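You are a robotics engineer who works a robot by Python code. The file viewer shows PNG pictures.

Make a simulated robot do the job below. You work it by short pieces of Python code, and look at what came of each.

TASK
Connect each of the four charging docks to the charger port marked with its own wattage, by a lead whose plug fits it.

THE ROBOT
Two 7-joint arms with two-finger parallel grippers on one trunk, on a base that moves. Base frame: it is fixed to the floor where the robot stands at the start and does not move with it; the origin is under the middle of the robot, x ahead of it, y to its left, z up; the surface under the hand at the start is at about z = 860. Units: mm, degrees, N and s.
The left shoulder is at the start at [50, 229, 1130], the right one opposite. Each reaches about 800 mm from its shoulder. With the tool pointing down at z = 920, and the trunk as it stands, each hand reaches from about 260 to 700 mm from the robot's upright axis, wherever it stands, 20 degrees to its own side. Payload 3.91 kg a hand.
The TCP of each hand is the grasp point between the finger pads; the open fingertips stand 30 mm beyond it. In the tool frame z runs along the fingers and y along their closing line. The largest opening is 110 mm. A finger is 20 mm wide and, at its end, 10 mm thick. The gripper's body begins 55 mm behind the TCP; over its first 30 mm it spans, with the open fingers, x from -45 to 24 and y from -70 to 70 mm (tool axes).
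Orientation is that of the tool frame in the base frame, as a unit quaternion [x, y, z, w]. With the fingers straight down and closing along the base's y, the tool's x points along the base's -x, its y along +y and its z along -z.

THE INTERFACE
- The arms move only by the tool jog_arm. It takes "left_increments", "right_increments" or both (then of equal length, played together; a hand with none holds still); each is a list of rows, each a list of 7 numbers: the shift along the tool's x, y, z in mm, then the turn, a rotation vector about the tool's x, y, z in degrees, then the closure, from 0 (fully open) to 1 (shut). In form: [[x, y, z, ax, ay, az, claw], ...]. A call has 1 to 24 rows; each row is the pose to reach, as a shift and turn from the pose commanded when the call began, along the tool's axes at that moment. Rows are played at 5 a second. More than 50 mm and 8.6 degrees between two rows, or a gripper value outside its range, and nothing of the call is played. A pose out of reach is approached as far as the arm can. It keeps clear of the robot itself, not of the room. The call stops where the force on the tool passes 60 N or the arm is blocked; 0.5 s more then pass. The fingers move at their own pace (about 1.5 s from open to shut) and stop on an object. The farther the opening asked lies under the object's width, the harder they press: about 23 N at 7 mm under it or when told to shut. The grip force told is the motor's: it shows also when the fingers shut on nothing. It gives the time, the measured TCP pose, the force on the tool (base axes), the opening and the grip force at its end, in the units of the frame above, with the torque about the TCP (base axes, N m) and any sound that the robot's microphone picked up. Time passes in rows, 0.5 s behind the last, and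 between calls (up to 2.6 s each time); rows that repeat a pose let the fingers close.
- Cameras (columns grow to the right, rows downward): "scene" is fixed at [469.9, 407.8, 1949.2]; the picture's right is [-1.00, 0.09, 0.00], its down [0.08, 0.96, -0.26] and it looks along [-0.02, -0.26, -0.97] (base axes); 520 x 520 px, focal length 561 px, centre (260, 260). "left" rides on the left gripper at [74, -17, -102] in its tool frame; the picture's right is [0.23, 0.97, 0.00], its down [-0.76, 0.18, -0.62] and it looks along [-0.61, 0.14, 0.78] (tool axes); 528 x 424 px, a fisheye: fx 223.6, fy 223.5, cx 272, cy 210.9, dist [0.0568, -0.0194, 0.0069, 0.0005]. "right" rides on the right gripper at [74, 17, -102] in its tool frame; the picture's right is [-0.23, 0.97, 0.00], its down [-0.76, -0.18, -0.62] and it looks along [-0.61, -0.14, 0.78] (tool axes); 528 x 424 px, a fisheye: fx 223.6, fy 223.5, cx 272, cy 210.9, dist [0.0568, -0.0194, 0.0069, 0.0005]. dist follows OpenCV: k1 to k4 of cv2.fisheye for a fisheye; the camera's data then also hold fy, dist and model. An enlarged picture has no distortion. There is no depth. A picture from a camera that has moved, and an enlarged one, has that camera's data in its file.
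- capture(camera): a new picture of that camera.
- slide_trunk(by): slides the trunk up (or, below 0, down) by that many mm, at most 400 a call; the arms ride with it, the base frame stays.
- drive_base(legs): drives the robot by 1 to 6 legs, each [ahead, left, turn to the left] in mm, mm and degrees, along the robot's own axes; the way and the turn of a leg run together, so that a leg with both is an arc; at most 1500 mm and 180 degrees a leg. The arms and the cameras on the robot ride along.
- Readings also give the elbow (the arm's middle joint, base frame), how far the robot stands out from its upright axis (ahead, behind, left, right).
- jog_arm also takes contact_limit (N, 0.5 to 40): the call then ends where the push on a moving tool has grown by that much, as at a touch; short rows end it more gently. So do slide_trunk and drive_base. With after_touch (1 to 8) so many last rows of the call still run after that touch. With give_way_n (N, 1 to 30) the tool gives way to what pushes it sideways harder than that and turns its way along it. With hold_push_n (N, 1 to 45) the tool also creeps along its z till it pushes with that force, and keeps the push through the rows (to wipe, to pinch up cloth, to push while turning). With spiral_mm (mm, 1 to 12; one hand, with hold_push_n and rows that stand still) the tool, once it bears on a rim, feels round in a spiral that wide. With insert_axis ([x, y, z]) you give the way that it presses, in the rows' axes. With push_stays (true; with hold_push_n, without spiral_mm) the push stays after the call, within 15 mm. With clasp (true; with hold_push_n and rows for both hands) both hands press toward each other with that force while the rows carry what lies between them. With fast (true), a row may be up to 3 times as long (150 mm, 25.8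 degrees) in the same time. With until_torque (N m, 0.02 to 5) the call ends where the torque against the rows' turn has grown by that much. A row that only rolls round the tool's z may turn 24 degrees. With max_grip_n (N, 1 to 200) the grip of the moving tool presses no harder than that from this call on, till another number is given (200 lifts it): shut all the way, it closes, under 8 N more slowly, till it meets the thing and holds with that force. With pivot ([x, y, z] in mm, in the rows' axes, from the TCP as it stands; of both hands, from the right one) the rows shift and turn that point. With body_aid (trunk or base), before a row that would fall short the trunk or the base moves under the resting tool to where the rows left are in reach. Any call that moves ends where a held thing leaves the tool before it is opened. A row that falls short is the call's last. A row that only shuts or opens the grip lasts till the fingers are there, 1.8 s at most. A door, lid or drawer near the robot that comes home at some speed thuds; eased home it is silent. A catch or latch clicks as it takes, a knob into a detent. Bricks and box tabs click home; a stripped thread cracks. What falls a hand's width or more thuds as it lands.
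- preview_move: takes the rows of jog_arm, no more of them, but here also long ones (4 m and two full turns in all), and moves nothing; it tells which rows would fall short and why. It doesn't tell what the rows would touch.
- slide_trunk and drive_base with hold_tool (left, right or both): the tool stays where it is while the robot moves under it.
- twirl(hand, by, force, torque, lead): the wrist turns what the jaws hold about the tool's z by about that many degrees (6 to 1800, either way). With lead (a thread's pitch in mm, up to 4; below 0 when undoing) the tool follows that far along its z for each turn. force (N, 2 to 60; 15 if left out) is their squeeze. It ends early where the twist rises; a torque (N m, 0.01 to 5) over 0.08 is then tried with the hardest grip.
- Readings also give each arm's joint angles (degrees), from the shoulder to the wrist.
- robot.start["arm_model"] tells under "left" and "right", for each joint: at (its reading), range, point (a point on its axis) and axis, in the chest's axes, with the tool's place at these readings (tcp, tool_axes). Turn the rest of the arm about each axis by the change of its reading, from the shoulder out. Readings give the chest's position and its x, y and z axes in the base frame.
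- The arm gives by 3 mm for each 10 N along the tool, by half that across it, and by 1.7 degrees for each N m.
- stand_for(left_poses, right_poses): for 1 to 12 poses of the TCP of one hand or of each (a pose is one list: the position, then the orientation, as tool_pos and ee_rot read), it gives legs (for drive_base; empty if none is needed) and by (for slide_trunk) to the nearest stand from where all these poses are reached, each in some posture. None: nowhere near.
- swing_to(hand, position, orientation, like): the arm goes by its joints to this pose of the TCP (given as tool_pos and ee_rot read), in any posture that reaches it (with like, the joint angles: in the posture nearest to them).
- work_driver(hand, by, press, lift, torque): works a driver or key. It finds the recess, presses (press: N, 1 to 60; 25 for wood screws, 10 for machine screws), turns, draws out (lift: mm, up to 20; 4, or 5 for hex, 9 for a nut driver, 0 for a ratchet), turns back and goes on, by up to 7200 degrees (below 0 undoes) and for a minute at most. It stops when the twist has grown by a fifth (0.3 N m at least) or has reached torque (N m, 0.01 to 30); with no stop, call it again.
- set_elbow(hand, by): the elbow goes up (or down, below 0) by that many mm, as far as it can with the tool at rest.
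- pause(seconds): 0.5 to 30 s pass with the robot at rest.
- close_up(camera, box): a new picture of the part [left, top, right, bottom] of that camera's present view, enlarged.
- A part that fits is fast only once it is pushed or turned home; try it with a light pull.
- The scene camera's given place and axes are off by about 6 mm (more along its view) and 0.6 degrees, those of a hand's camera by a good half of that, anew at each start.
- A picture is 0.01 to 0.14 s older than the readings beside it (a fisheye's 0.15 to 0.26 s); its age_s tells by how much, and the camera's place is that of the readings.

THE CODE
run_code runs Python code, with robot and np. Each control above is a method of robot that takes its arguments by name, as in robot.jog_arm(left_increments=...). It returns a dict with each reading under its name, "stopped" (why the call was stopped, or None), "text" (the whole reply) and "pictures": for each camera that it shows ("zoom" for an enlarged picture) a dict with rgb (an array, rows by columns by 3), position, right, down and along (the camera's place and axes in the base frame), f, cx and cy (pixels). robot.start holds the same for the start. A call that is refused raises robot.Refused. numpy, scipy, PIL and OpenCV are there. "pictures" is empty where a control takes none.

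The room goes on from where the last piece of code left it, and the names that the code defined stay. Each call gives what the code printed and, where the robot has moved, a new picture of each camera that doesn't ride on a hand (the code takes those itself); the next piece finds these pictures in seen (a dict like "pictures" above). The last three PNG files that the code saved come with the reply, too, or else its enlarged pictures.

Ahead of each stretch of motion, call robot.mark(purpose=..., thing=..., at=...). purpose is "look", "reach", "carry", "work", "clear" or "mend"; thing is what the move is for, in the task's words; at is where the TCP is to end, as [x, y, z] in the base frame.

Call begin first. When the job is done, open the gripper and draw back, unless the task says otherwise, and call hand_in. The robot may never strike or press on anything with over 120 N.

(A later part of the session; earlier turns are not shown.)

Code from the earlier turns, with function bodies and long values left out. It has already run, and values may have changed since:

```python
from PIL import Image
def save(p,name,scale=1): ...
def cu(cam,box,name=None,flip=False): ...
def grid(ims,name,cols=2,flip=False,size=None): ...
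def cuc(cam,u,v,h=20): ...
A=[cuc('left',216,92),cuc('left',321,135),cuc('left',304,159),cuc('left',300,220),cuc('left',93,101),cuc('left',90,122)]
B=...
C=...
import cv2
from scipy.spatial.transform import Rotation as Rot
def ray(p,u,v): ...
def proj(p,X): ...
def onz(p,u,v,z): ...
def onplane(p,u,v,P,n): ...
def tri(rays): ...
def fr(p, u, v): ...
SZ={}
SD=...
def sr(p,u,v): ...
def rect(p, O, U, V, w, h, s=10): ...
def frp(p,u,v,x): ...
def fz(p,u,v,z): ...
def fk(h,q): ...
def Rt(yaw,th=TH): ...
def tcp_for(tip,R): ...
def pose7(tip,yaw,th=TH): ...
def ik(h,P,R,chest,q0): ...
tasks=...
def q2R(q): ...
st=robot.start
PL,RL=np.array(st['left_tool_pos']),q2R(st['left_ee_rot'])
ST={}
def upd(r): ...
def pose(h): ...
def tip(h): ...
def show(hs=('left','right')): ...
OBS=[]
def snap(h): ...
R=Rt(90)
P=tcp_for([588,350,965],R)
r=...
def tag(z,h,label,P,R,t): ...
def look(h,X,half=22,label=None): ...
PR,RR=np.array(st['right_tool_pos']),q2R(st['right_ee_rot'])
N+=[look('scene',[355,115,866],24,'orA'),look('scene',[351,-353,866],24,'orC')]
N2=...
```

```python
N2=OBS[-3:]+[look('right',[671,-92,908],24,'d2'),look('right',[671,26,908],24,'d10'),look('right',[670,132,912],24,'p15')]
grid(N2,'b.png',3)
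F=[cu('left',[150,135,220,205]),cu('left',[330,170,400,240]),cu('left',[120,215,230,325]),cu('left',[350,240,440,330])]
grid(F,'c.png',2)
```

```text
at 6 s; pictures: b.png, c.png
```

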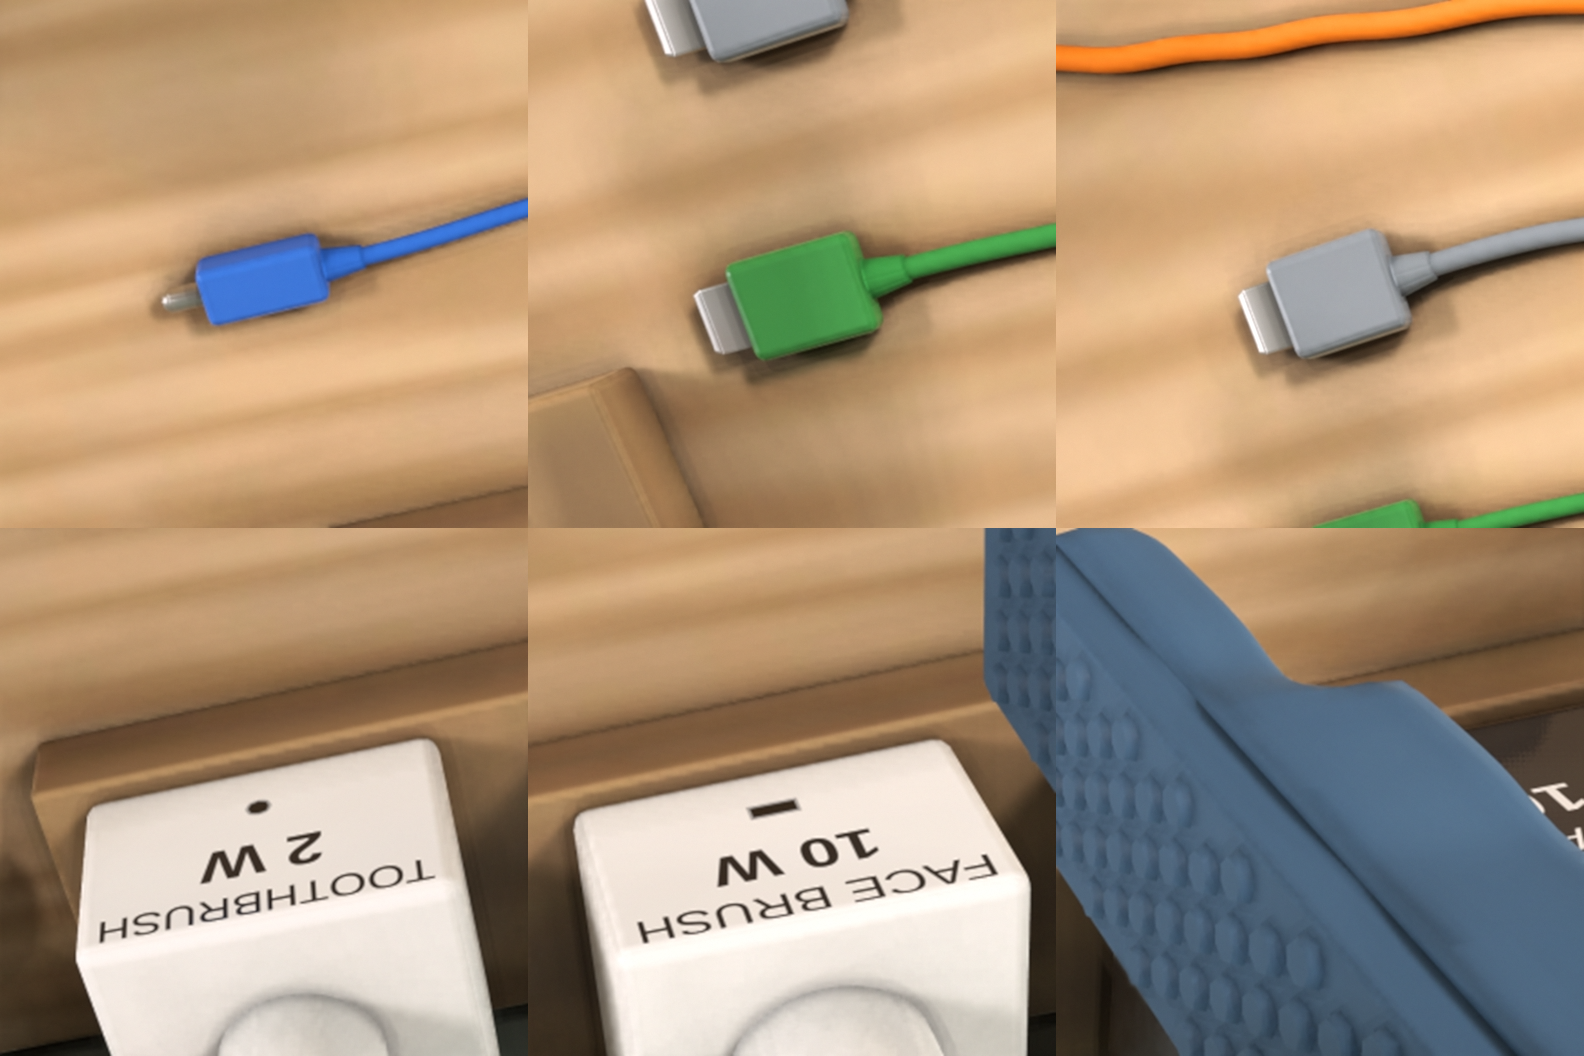

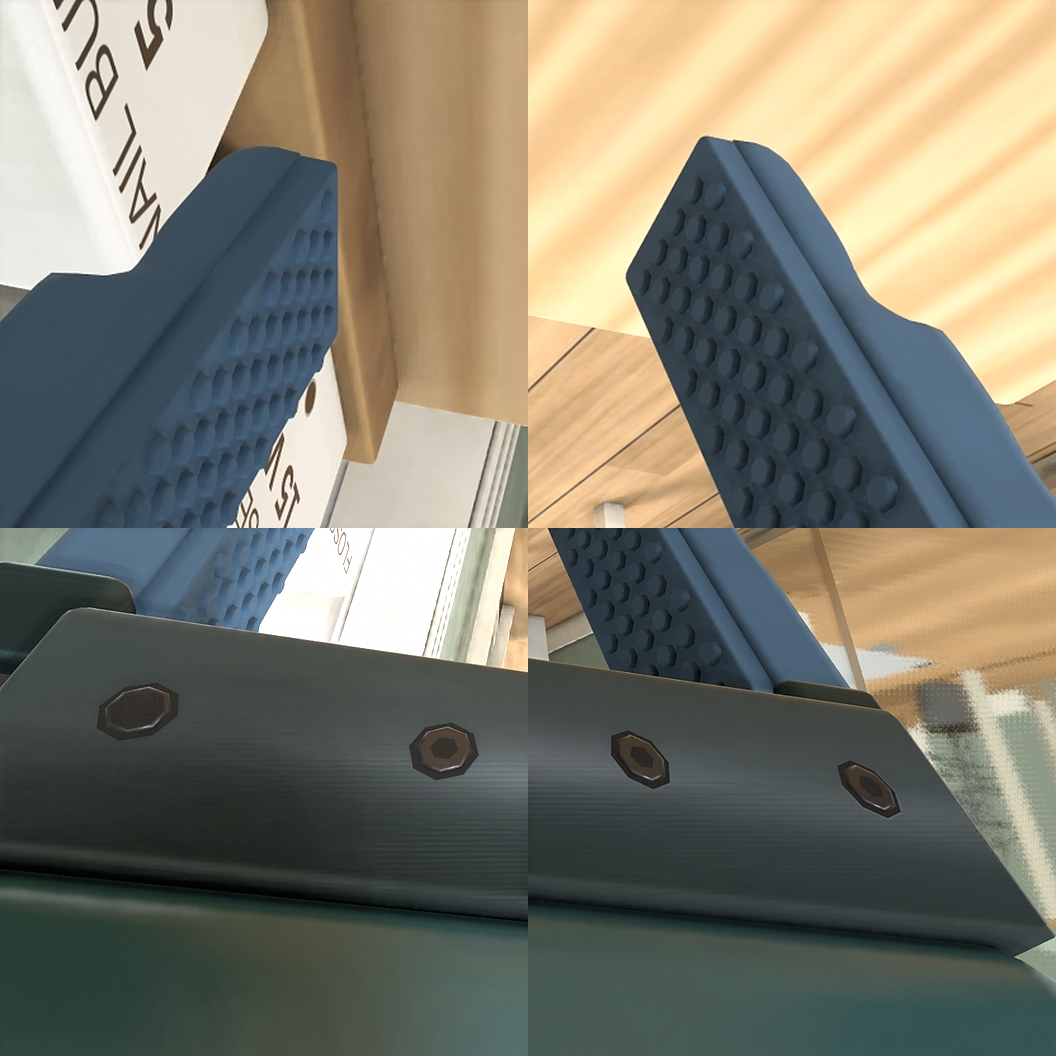

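```python
for z in F: z.update(hand='left',P=pose('left')[0],R=pose('left')[1])
FR=[cu('right',[150,165,220,235]),cu('right',[330,130,400,200]),cu('right',[110,240,200,330]),cu('right',[330,205,440,315])]
for z in FR: z.update(hand='right',P=pose('right')[0],R=pose('right')[1])
grid(FR,'a.png',2)
def cmask(rgb,col):
    x=cv2.GaussianBlur(rgb,(0,0),1.0).astype(float); r,g,b=x[...,0],x[...,1],x[...,2]; s=r+g+b+1
    if col=='blue': return (b-r)/s>0.07
    if col=='green': return (g-r)/s>0.06
    if col=='grey': return ((b-r)/s>-0.03)&((b-r)/s<0.12)&((g-r)/s<0.06)
    if col=='or': return (r-b)/s>0.37
PL0=dict(blueA=[600,353,90],blueB=[602,-111,-90],greenA=[439,-155,-90],greenC=[447,311,90],greyA=[391,-143,-90],greyB=[389,323,90],orA=[355,115,90],orC=[351,-353,-90])
def colof(l): return [c for c in ['blue','green','grey','or'] if l.startswith(c)][0]
def outline(z,X=None):
    l=z['label']; X=np.array(PL0[l][:2]+[866.]) if X is None else np.array(X,float)
    m=cmask(z['rgb'],colof(l)).astype(np.uint8); sc=z['f']/np.dot(X-z['position'],z['along'])
    k=int(sc*8.0)|1; mo=cv2.morphologyEx(m,cv2.MORPH_OPEN,cv2.getStructuringElement(cv2.MORPH_ELLIPSE,(k,k)))
    n,lab,stt,cen=cv2.connectedComponentsWithStats(mo); uv=proj(z,X)
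    i=1+np.argmin(np.linalg.norm(cen[1:]-uv,axis=1)); body=(lab==i).astype(np.uint8)
    k2=int(sc*2.0)|1; near=cv2.dilate(body,np.ones((k2,k2),np.uint8))
    c=np.vstack([c[:,0] for c in cv2.findContours(m,cv2.RETR_LIST,cv2.CHAIN_APPROX_NONE)[0]])
    c=c[near[c[:,1],c[:,0]]>0]; c=c[np.linspace(0,len(c)-1,70).astype(int)].astype(float)
    z['c']=c; z['sc']=sc; return c
ims=[]
for z in OBS:
    if z['label'] in PL0:
        c=outline(z); im=z['rgb'].copy()
        for p in c: cv2.circle(im,(int(p[0]),int(p[1])),2,(255,0,0),-1)
        ims.append(Image.fromarray(im))
grid(ims,'b.png',6,size=300)
```

```text
at 6 s; pictures: a.png, b.png
```

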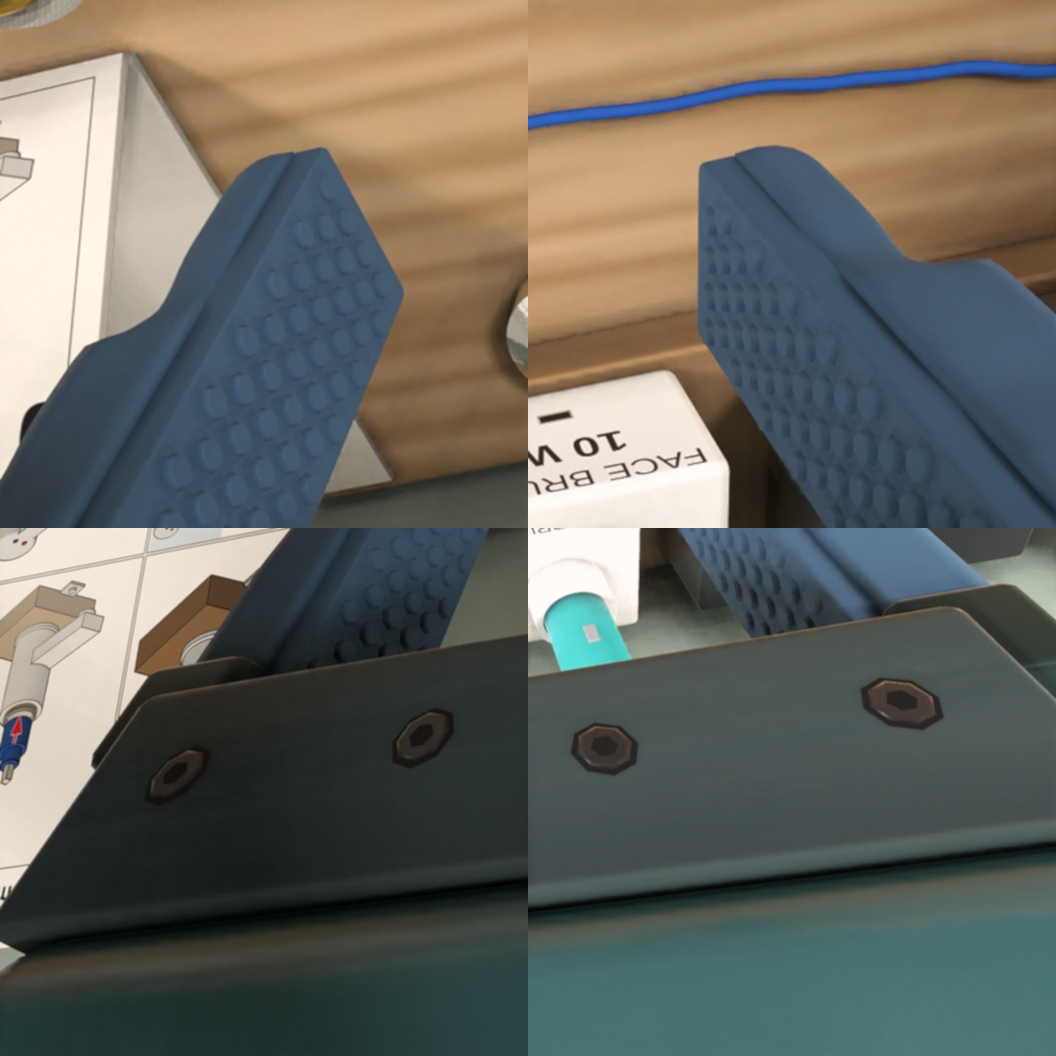

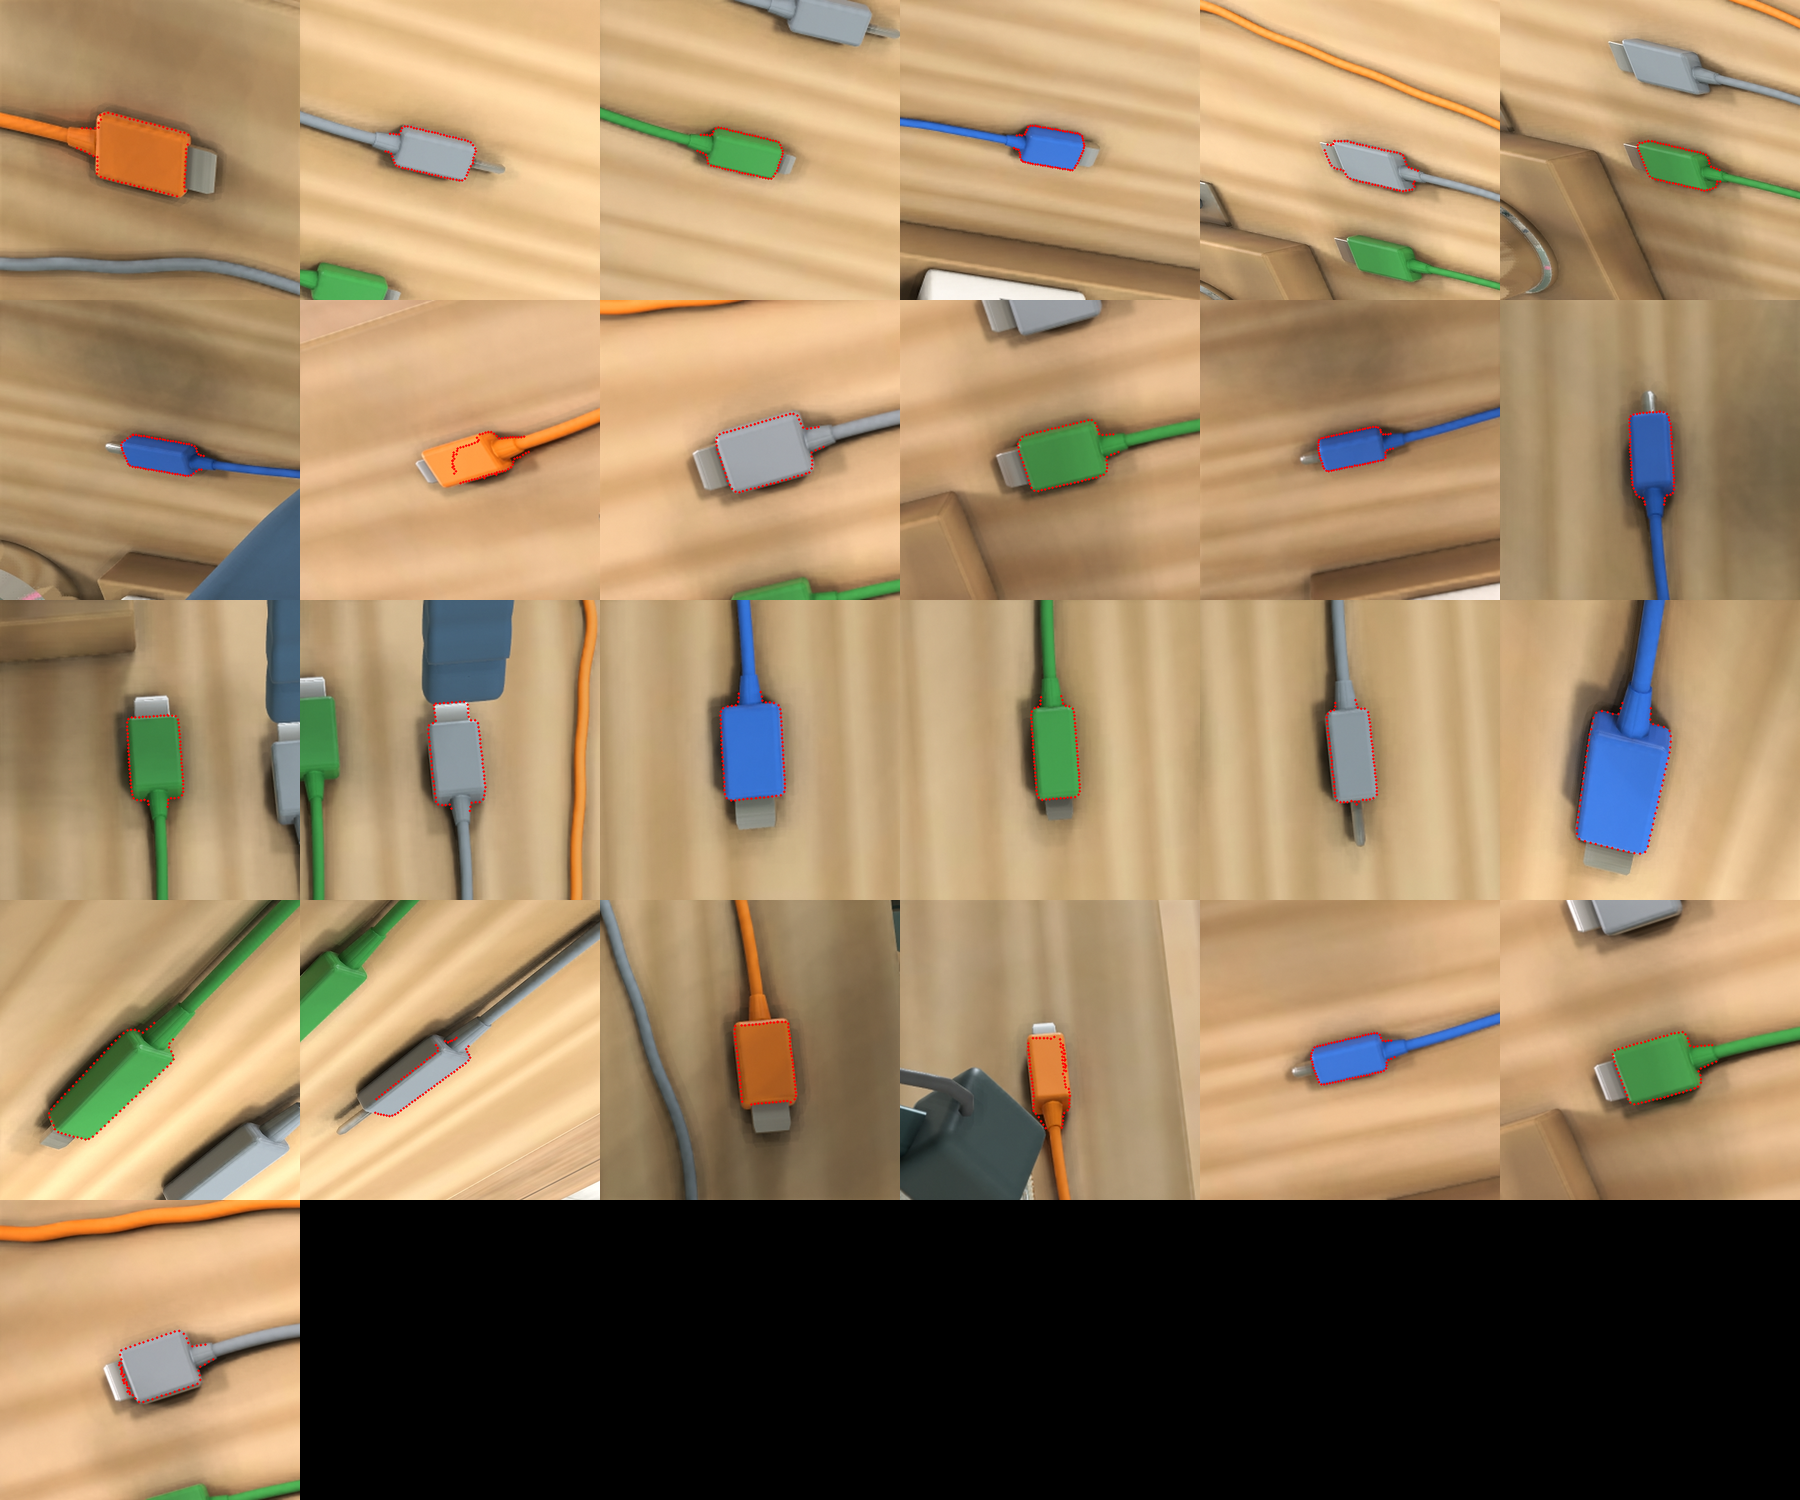

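```python
from scipy.sparse import lil_matrix
SIL=[z for z in OBS if z['label'] in PL0 and z['label']!='orC' and z is not N[2]]
def fl(u,v): return (527-u%528,527-v%528)
def mod(u,v,m=528): return (u%m,v%m)
for z in SD: z.update(hand='scene',P=np.zeros(3),R=np.eye(3),t=0)
PTS=[(B[4],'d2',fl(810,845)),(SD[0],'d2',(326,357)),(B[5],'d10',fl(1324,827)),(SD[1],'d10',mod(856,241,520)),(C[0],'d5',fl(274,310)),(SD[3],'d5',mod(363,726,520)),
 (C[1],'d15',fl(801,307)),(SD[4],'d15',mod(895,788,520)),(C[3],'p2',fl(239,801)),(SD[2],'p2',mod(1393,420,520)),(C[3],'p5',fl(390,824)),(SD[2],'p5',mod(1391,316,520)),
 (C[2],'p10',fl(1136,284)),(SD[2],'p10',mod(1387,215,520)),(C[2],'p15',fl(1295,309)),(SD[2],'p15',mod(1384,117,520)),
 (N[3],'d5',mod(217.5,776)),(N2[3],'d2',mod(258.5,806.5)),(N2[4],'d10',mod(774,809))]
F[0]['t']=N[0]['t']; PTS.append((F[0],'d15',(310.5,396)))
GR=[(F[0],'f',(1,-1),(338,162),109.9),(F[0],'f',(-1,-1),(338,334),109.9),(F[1],'f',(1,1),mod(704,135),109.9),(F[1],'f',(-1,1),mod(625,276),109.9),
    (F[2],'s',(1,-1),mod(137,711),0),(F[2],'s',(0,-1),mod(444,751),0),(F[3],'s',(0,1),mod(641,759),0),(F[3],'s',(1,1),mod(869,789),0),
    (FR[0],'f',(1,-1),(327,147),110.1),(FR[0],'f',(-1,-1),(404,293),110.1),(FR[1],'f',(1,1),mod(700,162),110.1),(FR[1],'f',(-1,1),mod(699,341),110.1),
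    (FR[2],'s',(1,-1),mod(177,775),0),(FR[2],'s',(0,-1),mod(423,738),0),(FR[3],'s',(0,1),mod(604,748),0),(FR[3],'s',(1,1),mod(902,703),0)]
typ=lambda l: 'A' if l.endswith('A') else ('C' if l.endswith('C') else l)
V={}; PRI={}
def addv(k,v,s=None):
    V[k]=np.array(v,float)
    if s is not None: PRI[k]=(np.array(v,float),np.array(s,float))
for h in ['left','right']: addv(('m',h),[0]*6,[3]*3+[.3]*3)
addv(('m','scene'),[0]*6,[5,5,9]+[.5]*3)
for l,v in PL0.items():
    if l!='orC': addv(('pl',l),v)
for k,w in dict(A=18,C=14,blueB=13,greyB=13).items(): addv(('dim',k),[28,w,10],[3,3,3])
addv('tz',[860],[10]); addv('fin',[10,30,0],[.7,.5,.5]); addv('scr',[24,-65,25,45],[1,10,10,10])
for l in ['d2','d10','d5','d15','p2','p5','p10','p15']: addv(('so',l),[670,tasks[l][0][1],911])
def rv(d): return Rot.from_rotvec(np.radians(d)).as_matrix()
def cam(z,V=V,noise=True):
    h=z['hand']; m=V[('m',h)]; R=z['R']; dR=R@rv(m[3:])@R.T
    pos=z['position']+R@m[:3]
    k=('n',h,z.get('t'))
    if noise and k in V:
        n=V[k]; Rn=rv(n[3:]); pos=z['P']+n[:3]+Rn@(pos-z['P']); dR=Rn@dR
    c=dict(z); c.update(position=pos,right=dR@z['right'],down=dR@z['down'],along=dR@z['along']); return c
_d=np.array([[np.cos(a)*np.cos(b),np.sin(a)*np.cos(b),np.sin(b)] for a in np.linspace(0,np.pi/2,4) for b in np.linspace(0,np.pi/2,4)])
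def boxpts(dim,rho=1.6):
    return np.vstack([((np.array(dim)/2-rho)+rho*_d)*np.array([a,b,c]) for a in(1,-1) for b in(1,-1) for c in(1,-1)])
def hulld(uv,c):
    idx=cv2.convexHull(uv.astype(np.float32),returnPoints=False)[:,0]; H=uv[idx]; E=np.roll(H,-1,0)-H; L=np.linalg.norm(E,axis=1); ok=L>1e-6
    n=np.stack([E[ok,1],-E[ok,0]],1)/L[ok,None]; H=H[ok]
    n*=np.sign(((H-uv.mean(0))*n).sum(1))[:,None]
    return ((c[:,None,:]-H[None])*n[None]).sum(2).max(1)
def plugpts(p,dim,tz): return boxpts(dim)@rv([0,0,p[2]]).T+np.array([p[0],p[1],tz+dim[2]/2])
def soft(r,s=1.5): return np.sign(r)*s*np.sqrt(np.log1p((r/s)**2))
def terms():
    T=[]
    for z in SIL:
        l=z['label']
        if z['hand']!='scene' and ('n',z['hand'],z['t']) not in V: addv(('n',z['hand'],z['t']),[0]*6,[.5]*3+[.08]*3)
        T.append(([('m',z['hand']),('n',z['hand'],z['t']),('pl',l),('dim',typ(l)),'tz'],
          lambda z=z,l=l: 0.35*soft(hulld(proj(cam(z),plugpts(V[('pl',l)],V[('dim',typ(l))],V['tz'][0])),z['c'])/1.5)))
    for z,l,uv in PTS:
        if z['hand']!='scene' and ('n',z['hand'],z['t']) not in V: addv(('n',z['hand'],z['t']),[0]*6,[.5]*3+[.08]*3)
        T.append(([('m',z['hand']),('n',z['hand'],z['t']),('so',l)],lambda z=z,l=l,uv=uv:(proj(cam(z),V[('so',l)])-uv)/1.0))
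    for z,k,s,uv,op in GR:
        def f(z=z,k=k,s=s,uv=uv,op=op):
            X=[s[0]*V['fin'][0],s[1]*(op/2+V['fin'][2]),V['fin'][1]] if k=='f' else [V['scr'][0],s[1]*V['scr'][2+s[0]],V['scr'][1]]
            return (proj(cam(z,noise=False),z['P']+z['R']@np.array(X))-uv)/(2.5 if k=='f' else 2.0)
        T.append(([('m',z['hand']),'fin','scr'],f))
    for k,(m,s) in PRI.items(): T.append(([k],lambda k=k,m=m,s=s:(V[k]-m)/s))
    return T
def BA(it=12):
    global COV,OFF
    T=terms(); ks=list(V); OFF={};n=0
    for k in ks: OFF[k]=n;n+=len(V[k])
    for _ in range(it):
        H=np.eye(n)*1e-6;g=np.zeros(n);cost=0
        for deps,f in T:
            r=f();cost+=r@r; cols=[];J=[]
            for k in deps:
                if k not in V: continue
                for i in range(len(V[k])):
                    V[k][i]+=2e-3; J.append((f()-r)/2e-3); V[k][i]-=2e-3; cols.append(OFF[k]+i)
            J=np.array(J); H[np.ix_(cols,cols)]+=J@J.T; g[cols]+=J@r
        d=-np.linalg.solve(H,g)
        for k in ks: V[k]+=d[OFF[k]:OFF[k]+len(V[k])]
        if np.abs(d).max()<0.01: break
    COV=np.linalg.inv(H); print('cost',cost,'step',np.abs(d).max())
def pv(keys=None):
    for k in (keys or V): print(k,V[k],'+-',np.sqrt(np.diag(COV)[OFF[k]:OFF[k]+len(V[k])]))
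BA(30); pv()
print([np.round(proj(cam(z),V[('so',l)])-uv,1).tolist() for z,l,uv in PTS])
```

```text
cost 294.9383148378257 step 0.0065536077847050895
('m', 'left') [ 0.77 -1.76  2.13 -0.26  0.13  0.24] +- [0.43 0.25 0.67 0.06 0.09 0.08]
('m', 'right') [-1.57 -1.89 -0.15 -0.47  0.14 -0.03] +- [0.41 0.26 0.68 0.08 0.1  0.09]
('m', 'scene') [20.37 -2.61 23.03  0.49  0.91 -0.09] +- [1.94 1.69 1.68 0.09 0.1  0.07]
('pl', 'blueA') [605.86 359.45  90.07] +- [0.49 0.61 0.52]
('pl', 'blueB') [ 605.41 -111.57  -89.83] +- [0.72 0.68 0.61]
('pl', 'greenA') [ 440.02 -155.42  -90.75] +- [0.66 0.67 0.52]
('pl', 'greenC') [448.57 316.64  89.1 ] +- [0.42 0.5  0.59]
('pl', 'greyA') [ 390.79 -142.74  -89.54] +- [0.65 0.65 0.66]
('pl', 'greyB') [390.4  330.02  90.36] +- [0.43 0.52 0.69]
('pl', 'orA') [351.7  122.25  89.69] +- [0.46 0.47 0.78]
('dim', 'A') [28.1  17.51  9.2 ] +- [0.18 0.1  0.32]
('dim', 'C') [27.8  13.16  9.83] +- [0.27 0.21 0.37]
('dim', 'blueB') [28.06 13.39  9.14] +- [0.32 0.24 0.47]
('dim', 'greyB') [27.84 12.22 11.96] +- [0.39 0.23 0.79]
tz [860.25] +- [0.9]
fin [ 9.84 29.96  0.67] +- [0.11 0.48 0.26]
scr [ 23.5  -64.18  24.97  45.56] +- [0.42 0.63 0.26 0.45]
('so', 'd2') [678.05 -91.9  901.91] +- [0.89 0.7  1.15]
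('so', 'd10') [678.17  28.42 901.12] +- [0.79 0.62 1.11]
('so', 'd5') [678.75 357.08 901.87] +- [0.6  0.69 0.93]
('so', 'd15') [678.87 477.08 901.88] +- [0.63 0.83 0.95]
('so', 'p2') [679.19 255.   901.43] +- [0.73 0.61 1.1 ]
('so', 'p5') [678.27 212.98 902.38] +- [0.74 0.59 1.1 ]
('so', 'p10') [678.45 170.86 902.15] +- [0.76 0.58 1.11]
('so', 'p15') [678.25 128.85 902.08] +- [0.78 0.59 1.12]
('n', 'left', 0) [-0.06 -0.37  0.17  0.   -0.   -0.04] +- [0.44 0.41 0.4  0.07 0.07 0.06]
('n', 'right', 0) [ 0.16  0.2  -0.21  0.05  0.01 -0.05] +- [0.4  0.42 0.41 0.07 0.07 0.06]
('n', 'left', 6.3) [-0.15 -0.04 -0.46 -0.01 -0.01  0.05] +- [0.46 0.45 0.41 0.08 0.07 0.07]
('n', 'right', 6.3) [-0.05  0.28  0.44  0.01 -0.01  0.06] +- [0.41 0.41 0.36 0.07 0.07 0.06]
[[-0.4, -0.7], [0.2, -0.5], [-0.2, 0.3], [-0.0, 0.1], [-0.4, 0.2], [0.5, 0.6], [-0.3, 0.3], [0.0, 0.4], [-0.0, 0.0], [0.0, 0.1], [-0.2, 0.0], [0.1, 0.3], [0.0, -0.0], [-0.0, -0.1], [0.8, -0.0], [-0.2, -1.4], [-0.0, -0.0], [0.7, 0.6], [0.1, -0.3], [0.2, -0.1]]
at 6 s; pictures: none, as the robot has not moved
```

```python
from scipy.interpolate import BSpline
CMD={'left':np.array([588,350,965,90,22.]),'right':np.array([497,-59,1144,0,0.])}   # fingertip x,y,z,yaw,tilt as commanded
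CLAW={'left':0.,'right':0.}
def claw(op): return float(np.clip(1-op/110,0,1))
def s2pose(s):
    R=Rt(s[3],s[4]); return tcp_for(s[:3],R),R
def meas(h):
    P,R=pose(h); return np.r_[P+30*R[:,2],np.degrees(np.arctan2(-R[0,1],R[1,1])),np.degrees(np.arctan2(-R[2,0],-R[2,2]))]
def curve(h,pts):
    c=np.array([CMD[h]]+[list(p) for p in pts],float); k=min(3 if len(c)>5 else 2,len(c)-1)
    t=np.r_[[0]*k,np.linspace(0,1,len(c)-k+1),[1]*k]; s=BSpline(t,c,k)(np.linspace(0,1,600)); return s
def cost(s,v,w):
    P=np.array([s2pose(x)[0] for x in s]); d=np.maximum(np.linalg.norm(np.diff(P,axis=0),axis=1)/v,np.linalg.norm(np.diff(s[:,3:],axis=0),axis=1)/w)
    return np.r_[0,np.cumsum(d+1e-9)]
def profile(n,a0=2.5,a1=3.5):
    t=np.linspace(0,n,400); v=np.minimum(1,np.minimum(t/a0+.05,(n-t)/a1+.02)); s=np.r_[0,np.cumsum((v[1:]+v[:-1])/2*np.diff(t))]
    return np.interp(np.arange(1,n+1),t,s)
def plan(paths,v=42,w=8.2,nmin=2):
    cs={h:curve(h,p) for h,p in paths.items()}; cc={h:cost(s,v,w) for h,s in cs.items()}; tot=max(c[-1] for c in cc.values()); n=nmin
    while profile(n)[-1]<tot: n+=1
    f=profile(n); f/=f[-1]
    return {h:np.stack([np.interp(f*cc[h][-1],cc[h],cs[h][:,i]) for i in range(5)],1) for h in cs}
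def torows(h,S,cl):
    P0,R0=s2pose(CMD[h]); rows=[]
    for s,c in zip(S,cl):
        P,R=s2pose(s); rows.append([float(x) for x in np.r_[R0.T@(P-P0),np.degrees(Rot.from_matrix(R0.T@R).as_rotvec()),c]])
    return rows
def play(S,cl=None,preview=False,quiet=False,**kw):
    cl=cl or {}; n=len(next(iter(S.values())))
    cl={h:(np.full(n,cl.get(h,CLAW[h])) if np.isscalar(cl.get(h,0)) else np.array(cl[h])) for h in S}
    args={h+'_increments':torows(h,S[h],cl[h]) for h in S}
    if preview: r=robot.preview_move(**args); print(n,'rows:',r['text']); return r
    r=upd(robot.jog_arm(**args,**kw))
    for h in S: CMD[h]=np.array(S[h][-1],float); CLAW[h]=float(cl[h][-1])
    if r['stopped']: print('STOPPED',r['stopped'])
    extra=[l for l in r['text'].split('\n') if not any(l.startswith(k) for k in ['time','left_','right_','trunk','robot x','stands','chest'])]
    if extra: print(extra)
    if not quiet:
        show(tuple(S))
        for h in S: print('   meas-cmd',meas(h)-CMD[h])
    return r
def hold(S,n=1): return {h:np.vstack([s]+[s[-1:]]*n) for h,s in S.items()}
S_=hold(plan({'left':[[592,353,925,90,22],[605.9,359.6,900,90,22],[605.9,359.6,865.2,90,22]]},v=18),2)
print(S_['left'])
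play(S_,{'left':claw(38)},preview=True)
robot.mark(purpose='reach',thing='blue lead, charger plug',at=[606,348,893])
r=play(S_,{'left':claw(38)}); print(r['text'])
z=look('left',[606,360,865],45,None); save(z,'a.png',2)
```

```text
[[588.43 350.31 960.89  90.    22.  ]
 [589.7  351.2  950.22  90.    22.  ]
 [592.23 352.78 934.38  90.    22.  ]
 [596.33 355.01 918.48  90.    22.  ]
 [602.4  357.94 903.36  90.    22.  ]
 [604.99 359.17 887.49  90.    22.  ]
 [605.74 359.52 875.34  90.    22.  ]
 [605.89 359.59 867.9   90.    22.  ]
 [605.9  359.6  865.2   90.    22.  ]
 [605.9  359.6  865.2   90.    22.  ]
 [605.9  359.6  865.2   90.    22.  ]]
11 rows: every row is in reach
["left joints allow a turn about the tool's z of: [300.0, -40.0]"]
t 8.7 stopped: None
left tip [605.88 359.05 865.39] yaw 90.2 th 22.0 roll -0.0 F [-0.1, -0.6, -0.3] T [-0.03, -0.01, 0.01] open 37.6 grip 0.0 q [  96   44 -109   87   79  -90  134]
   meas-cmd [-0.02 -0.55  0.19  0.16  0.02]
time: 8.7
left_tool_pos: [605.9, 347.8, 893.2]
left_ee_rot: [0.695, -0.693, -0.135, -0.135]
left_ft_force: [-0.1, -0.6, -0.3]
left_mean force: [0.05, -0.38, 0.07]
left_wrist_torque: [-0.03, -0.01, 0.01]
left_opening: 37.6
left_grip_force: 0.0
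left_joint angles: [95.6, 43.8, -109.2, 86.8, 78.8, -90.0, 133.9]
left_elbow: [375.7, 455.9, 1142.4]
right_tool_pos: [497.0, -58.9, 1173.7]
right_ee_rot: [0.0, 1.0, 0.0, 0.0]
right_ft_force: [-0.1, -1.7, 0.1]
right_mean force: [-0.21, -0.07, -0.28]
right_wrist_torque: [0.01, 0.02, -0.02]
right_opening: 110.1
right_grip_force: 0.0
right_joint angles: [112.2, 25.1, -75.1, 92.1, -67.3, 112.4, -105.7]
right_elbow: [404.1, -318.9, 1243.5]
left joints allow a turn about the tool's z of: [300.0, -40.0]
trunk travel left (down, up): [-350.0, 153.0]
robot x, y, heading: [90.9, 24.9, -0.1]
stands out: [572.0, 295.0, 500.0, 409.0]
chest position: [90.5, 25.4, 1128.5]
chest axes: [[1.0, 0.0, 0.0], [0.0, 1.0, 0.0], [0.0, 0.0, 1.0]]
at 9 s; pictures: scene, a.png
```

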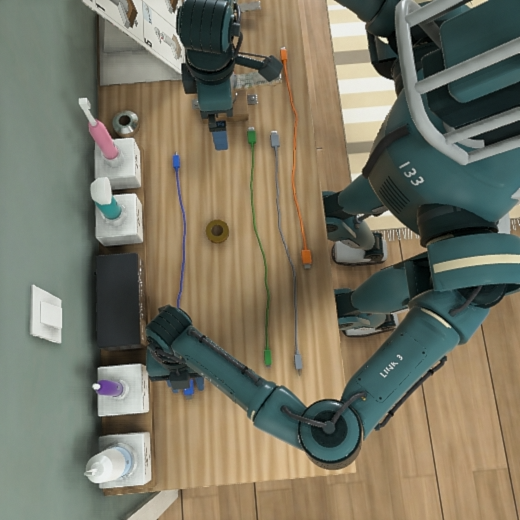

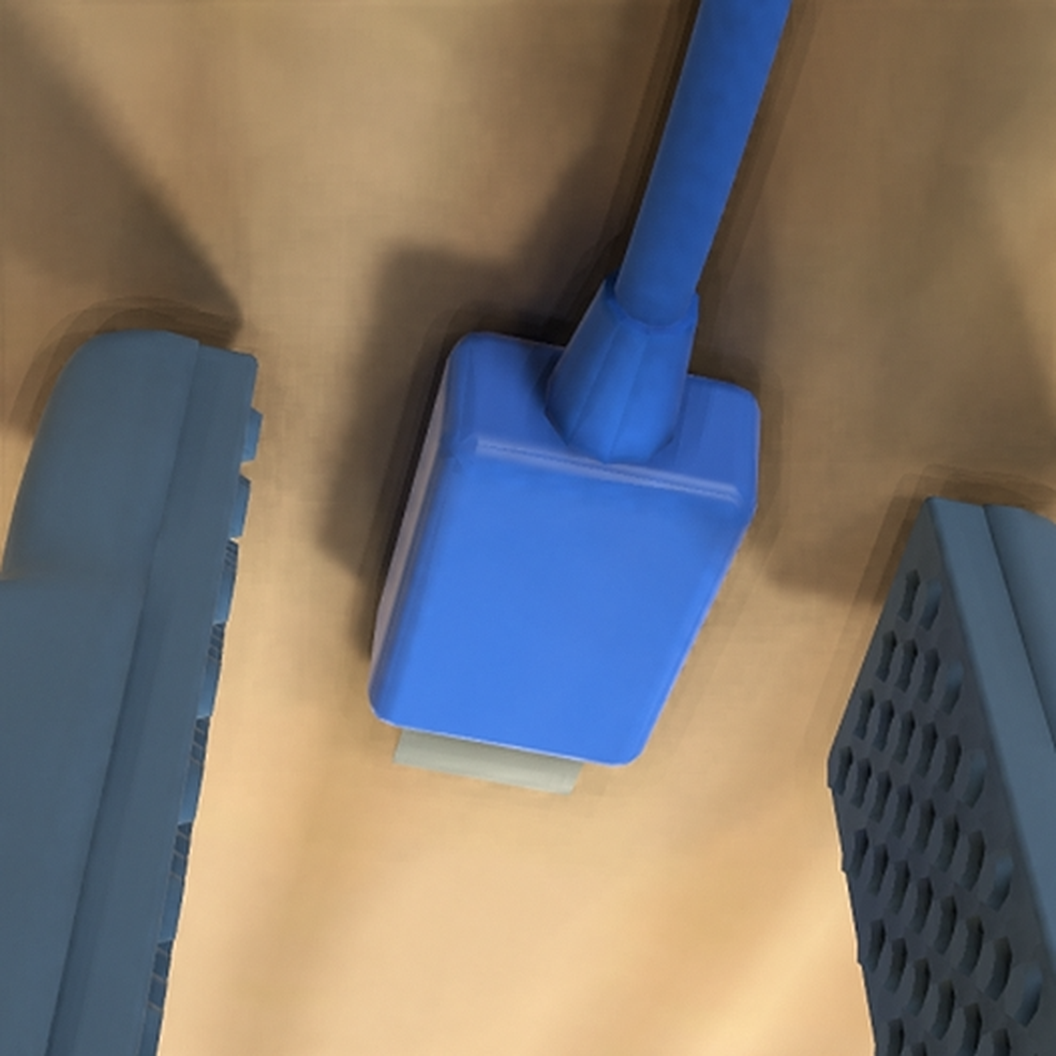

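```python
def draw(z,segs,scale=2,col=(255,0,0),im=None):
    im=cv2.resize(z['rgb'],None,fx=scale,fy=scale,interpolation=cv2.INTER_CUBIC) if im is None else im
    c=cam(z)
    for s in segs:
        uv=(proj(c,np.array(s))+.5)*scale-.5
        cv2.polylines(im,[np.round(uv*16).astype(np.int32)],False,col,1,cv2.LINE_AA,4)
    return im
def hull3(z,X):
    uv=proj(cam(z),X); i=cv2.convexHull(uv.astype(np.float32),returnPoints=False)[:,0]; return X[np.r_[i,i[0]]]
z['label']='blueA'; outline(z,[606,359.5,865]); SIL.append(z); zA=z
g=look('left',[448.5,316.6,865],30,'greenC'); outline(g,[448.5,316.6,865]); SIL.append(g)
GR+=[(z,'f',(1,-1),(258/2,353/2),37.6),(z,'f',(1,1),(929/2,496/2),37.6),(z,'f',(-1,1),(827/2,772/2),37.6)]
d5z=look('left',V[('so','d5')],24,'d5')
BA(); pv([('m','left'),('m','scene'),('pl','blueA'),('dim','A'),'tz','fin',('so','p15'),('n','left',8.7)])
def tipbox(c,R,L,l,w,h):
    return [np.array([[L/2+l,a*w/2,b*h/2] for a,b in[(1,1),(-1,1),(-1,-1),(1,-1),(1,1)]])@R.T+c]+[np.array([[L/2,a*w/2,h/2],[L/2+l,a*w/2,h/2]])@R.T+c for a in(1,-1)]
p=V[('pl','blueA')];dm=V[('dim','A')]; c=np.array([p[0],p[1],V['tz'][0]+dm[2]/2])
im=draw(z,[hull3(z,plugpts(p,dm,V['tz'][0]))]+tipbox(c,rv([0,0,p[2]]),dm[0],9.5,12,4.5))
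Image.fromarray(im).save('a.png')
grid([Image.fromarray(draw(g,[hull3(g,plugpts(V[('pl','greenC')],V[('dim','C')],V['tz'][0]))],1)),Image.fromarray(draw(d5z,[V[('so','d5')]+np.array([[0,5,2],[0,-5,2],[0,-5,-2],[0,5,-2],[0,5,2]])],1))],'b.png')
```

```text
cost 343.47423092189075 step 0.028139554727046025
('m', 'left') [ 0.84 -1.94  1.84 -0.26  0.14  0.27] +- [0.34 0.22 0.58 0.06 0.09 0.07]
('m', 'scene') [22.5  -3.   23.4   0.5   1.02 -0.14] +- [1.9  1.91 1.52 0.1  0.1  0.07]
('pl', 'blueA') [605.91 359.06  90.13] +- [0.35 0.51 0.42]
('dim', 'A') [28.05 17.44  9.51] +- [0.17 0.09 0.25]
tz [860.06] +- [0.71]
fin [ 9.94 30.07  0.87] +- [0.1  0.48 0.17]
('so', 'p15') [678.18 128.31 901.98] +- [0.68 0.54 0.97]
('n', 'left', 8.7) [ 0.09  0.42  0.36 -0.01  0.04 -0.04] +- [0.36 0.37 0.37 0.08 0.07 0.07]
at 9 s; pictures: a.png, b.png
```

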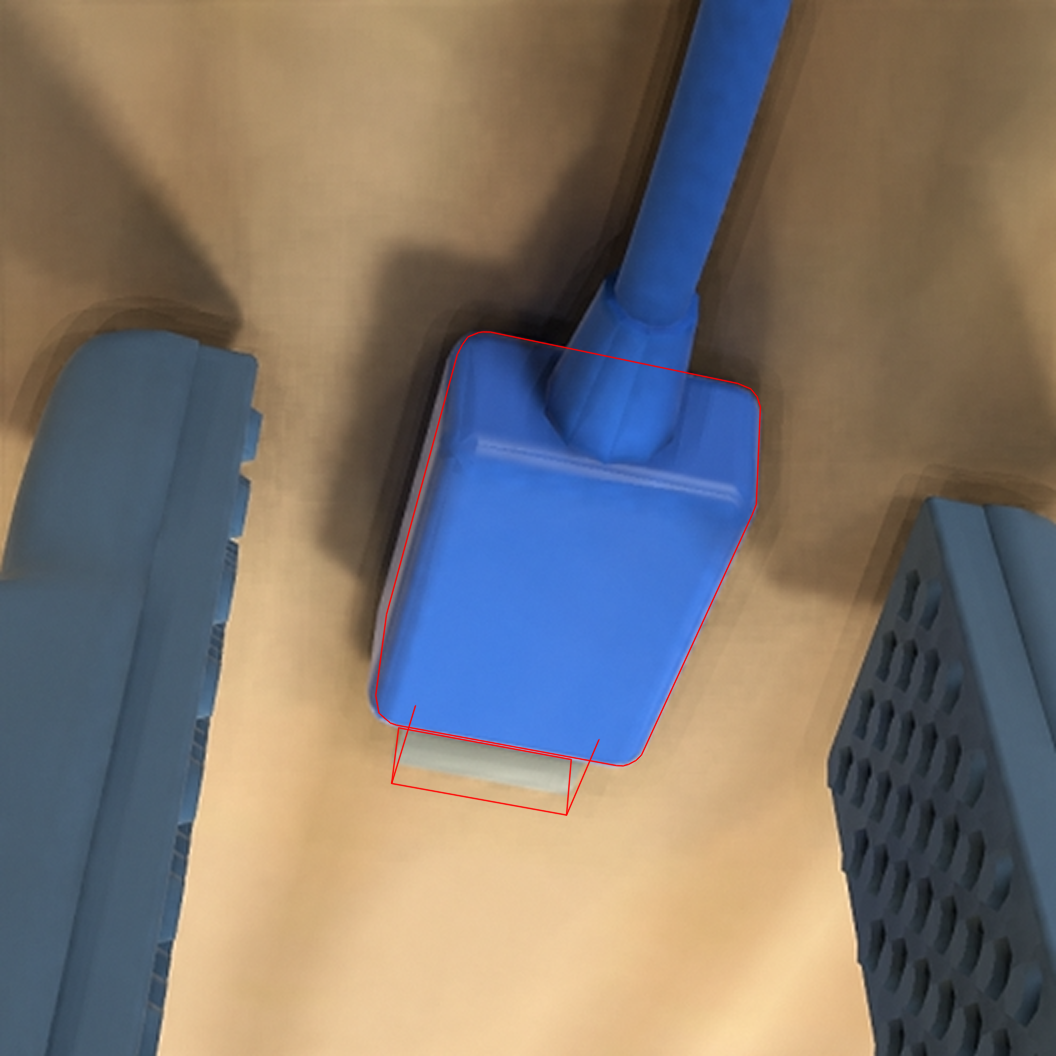

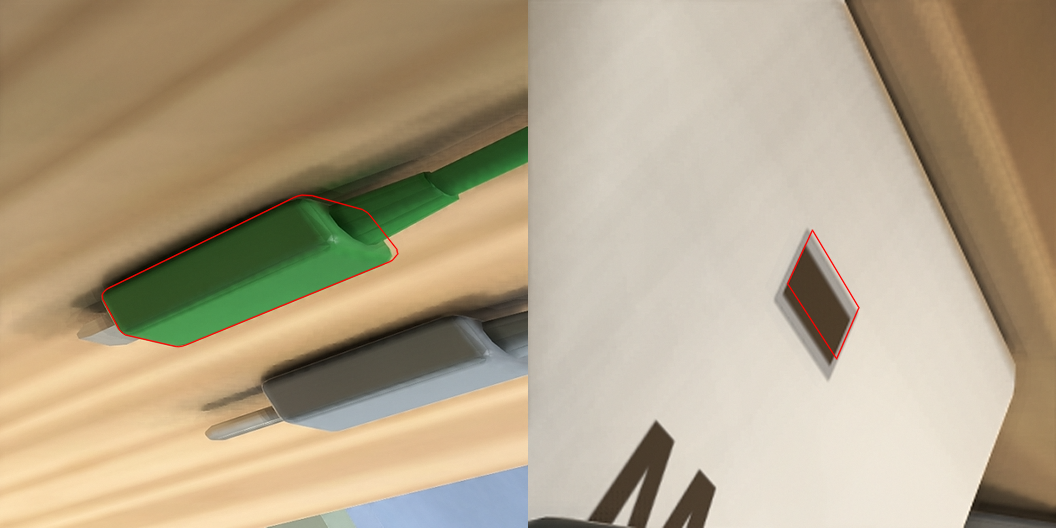

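```python
PTS.append((d5z,'d5',(818-528,305)))
robot.mark(purpose='reach',thing='blue lead, charger plug',at=[606,348,893])
r=play({'left':CMD['left'][None]},{'left':1.0})
zg=look('left',[606,360,865],45,None)
S_=plan({'left':[[605,359.6,920,88,22],[590,330,965,50,22],[590,170,955,5,22],[610,128.3,905,0,22],[634,128.3,902.4,0,22]],
         'right':[[480,-200,1150,0,0],[400,-370,1130,0,0]]})
print(S_['left']); play(S_,preview=True); save(zg,'a.png',2)
```

```text
["left joints allow a turn about the tool's z of: [300.0, -40.0]"]
t 9.4 stopped: None
left tip [605.88 359.05 865.39] yaw 90.2 th 22.0 roll -0.0 F [0.2, -0.3, 0.2] T [0.01, 0.0, 0.02] open 17.1 grip 22.8 q [  96   44 -109   87   79  -90  134]
   meas-cmd [-0.02 -0.55  0.19  0.16  0.02]
[[605.64 359.41 875.55  89.39  22.  ]
 [604.06 356.55 901.58  85.36  22.  ]
 [601.2  348.92 923.86  77.51  22.  ]
 [598.51 339.15 936.89  69.42  22.  ]
 [596.1  327.4  945.48  61.34  22.  ]
 [594.03 313.2  951.36  53.25  22.  ]
 [592.43 295.81 955.29  45.17  22.  ]
 [591.4  275.08 957.31  37.08  22.  ]
 [591.09 251.1  957.12  29.    22.  ]
 [591.78 223.82 954.07  20.91  22.  ]
 [594.18 192.82 946.51  12.83  22.  ]
 [600.78 158.34 930.02   5.16  22.  ]
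 [613.02 136.27 912.44   1.16  22.  ]
 [627.43 128.88 903.75   0.07  22.  ]
 [634.   128.3  902.4    0.    22.  ]]
15 rows: right hand would fall short: row 15 (row 15: joint 1, 6 at its end (1 is at the shoulder); short by 3.0 mm and 0.0 degrees; another posture of the arm reaches the last pose; with body_aid the robot looks for a place from which the rows are in reach)
at 9 s; pictures: scene, a.png
```

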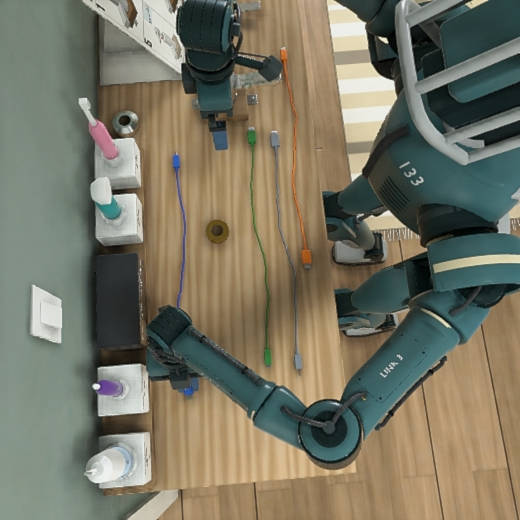

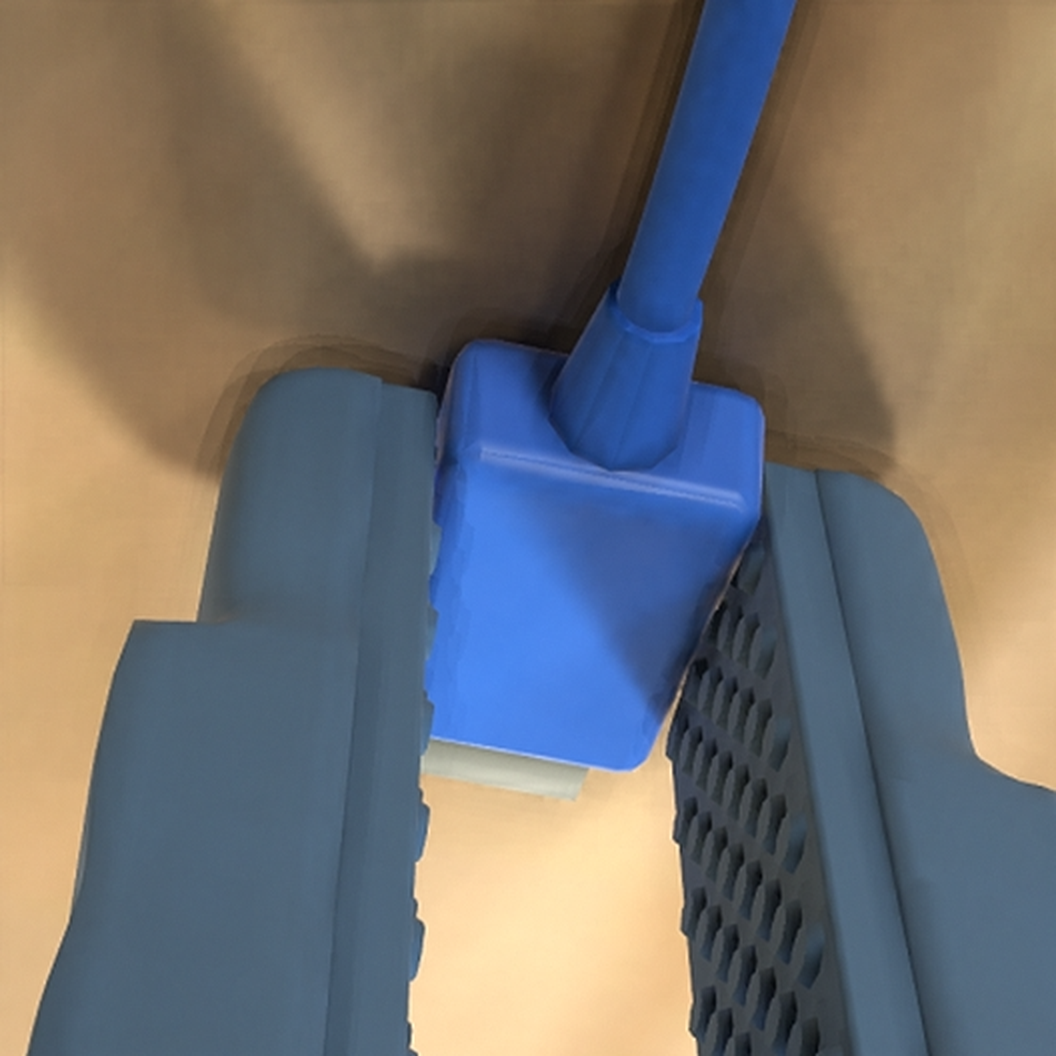

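```python
S_=plan({'left':[[605,357,920,88,22],[590,325,960,50,22],[590,170,950,5,22],[610,128.3,905,0,22],[634,128.3,902.4,0,22]],
         'right':[[480,-200,1130,-10,12],[450,-370,1080,-20,22]]})
r=play(S_,preview=True)
if 'every row' in r['text']:
    robot.mark(purpose='carry',thing='blue lead, charger plug to the 15 W port',at=[623,128,930])
    r=play(S_)
    z1=look('left',(V[('so','p15')]+tip('left'))/2,45,None); save(z1,'a.png',2)
    save(snapL:=robot.capture(camera='left')['pictures']['left'],'b.png',2)
```

```text
15 rows: every row is in reach
["left joints allow a turn about the tool's z of: [240.0, -100.0]", "right joints allow a turn about the tool's z of: [290.0, -40.0]"]
t 13.0 stopped: None
left tip [635.29 127.45 902.17] yaw -0.1 th 21.9 roll 0.1 F [0.3, 0.7, -0.4] T [0.0, 0.01, 0.0] open 17.1 grip 23.1 q [  98   29 -105   98   75  -71   72]
right tip [ 450.12 -368.71 1078.66] yaw -19.8 th 21.9 roll -0.0 F [-0.7, 0.2, -0.6] T [0.0, -0.01, -0.04] open 110.1 grip 0.1 q [ 118   88  -85  126  -88  105 -124]
   meas-cmd [ 1.29 -0.85 -0.23 -0.09 -0.1 ]
   meas-cmd [ 0.12  1.29 -1.34  0.17 -0.1 ]
at 13 s; pictures: scene, a.png, b.png
```

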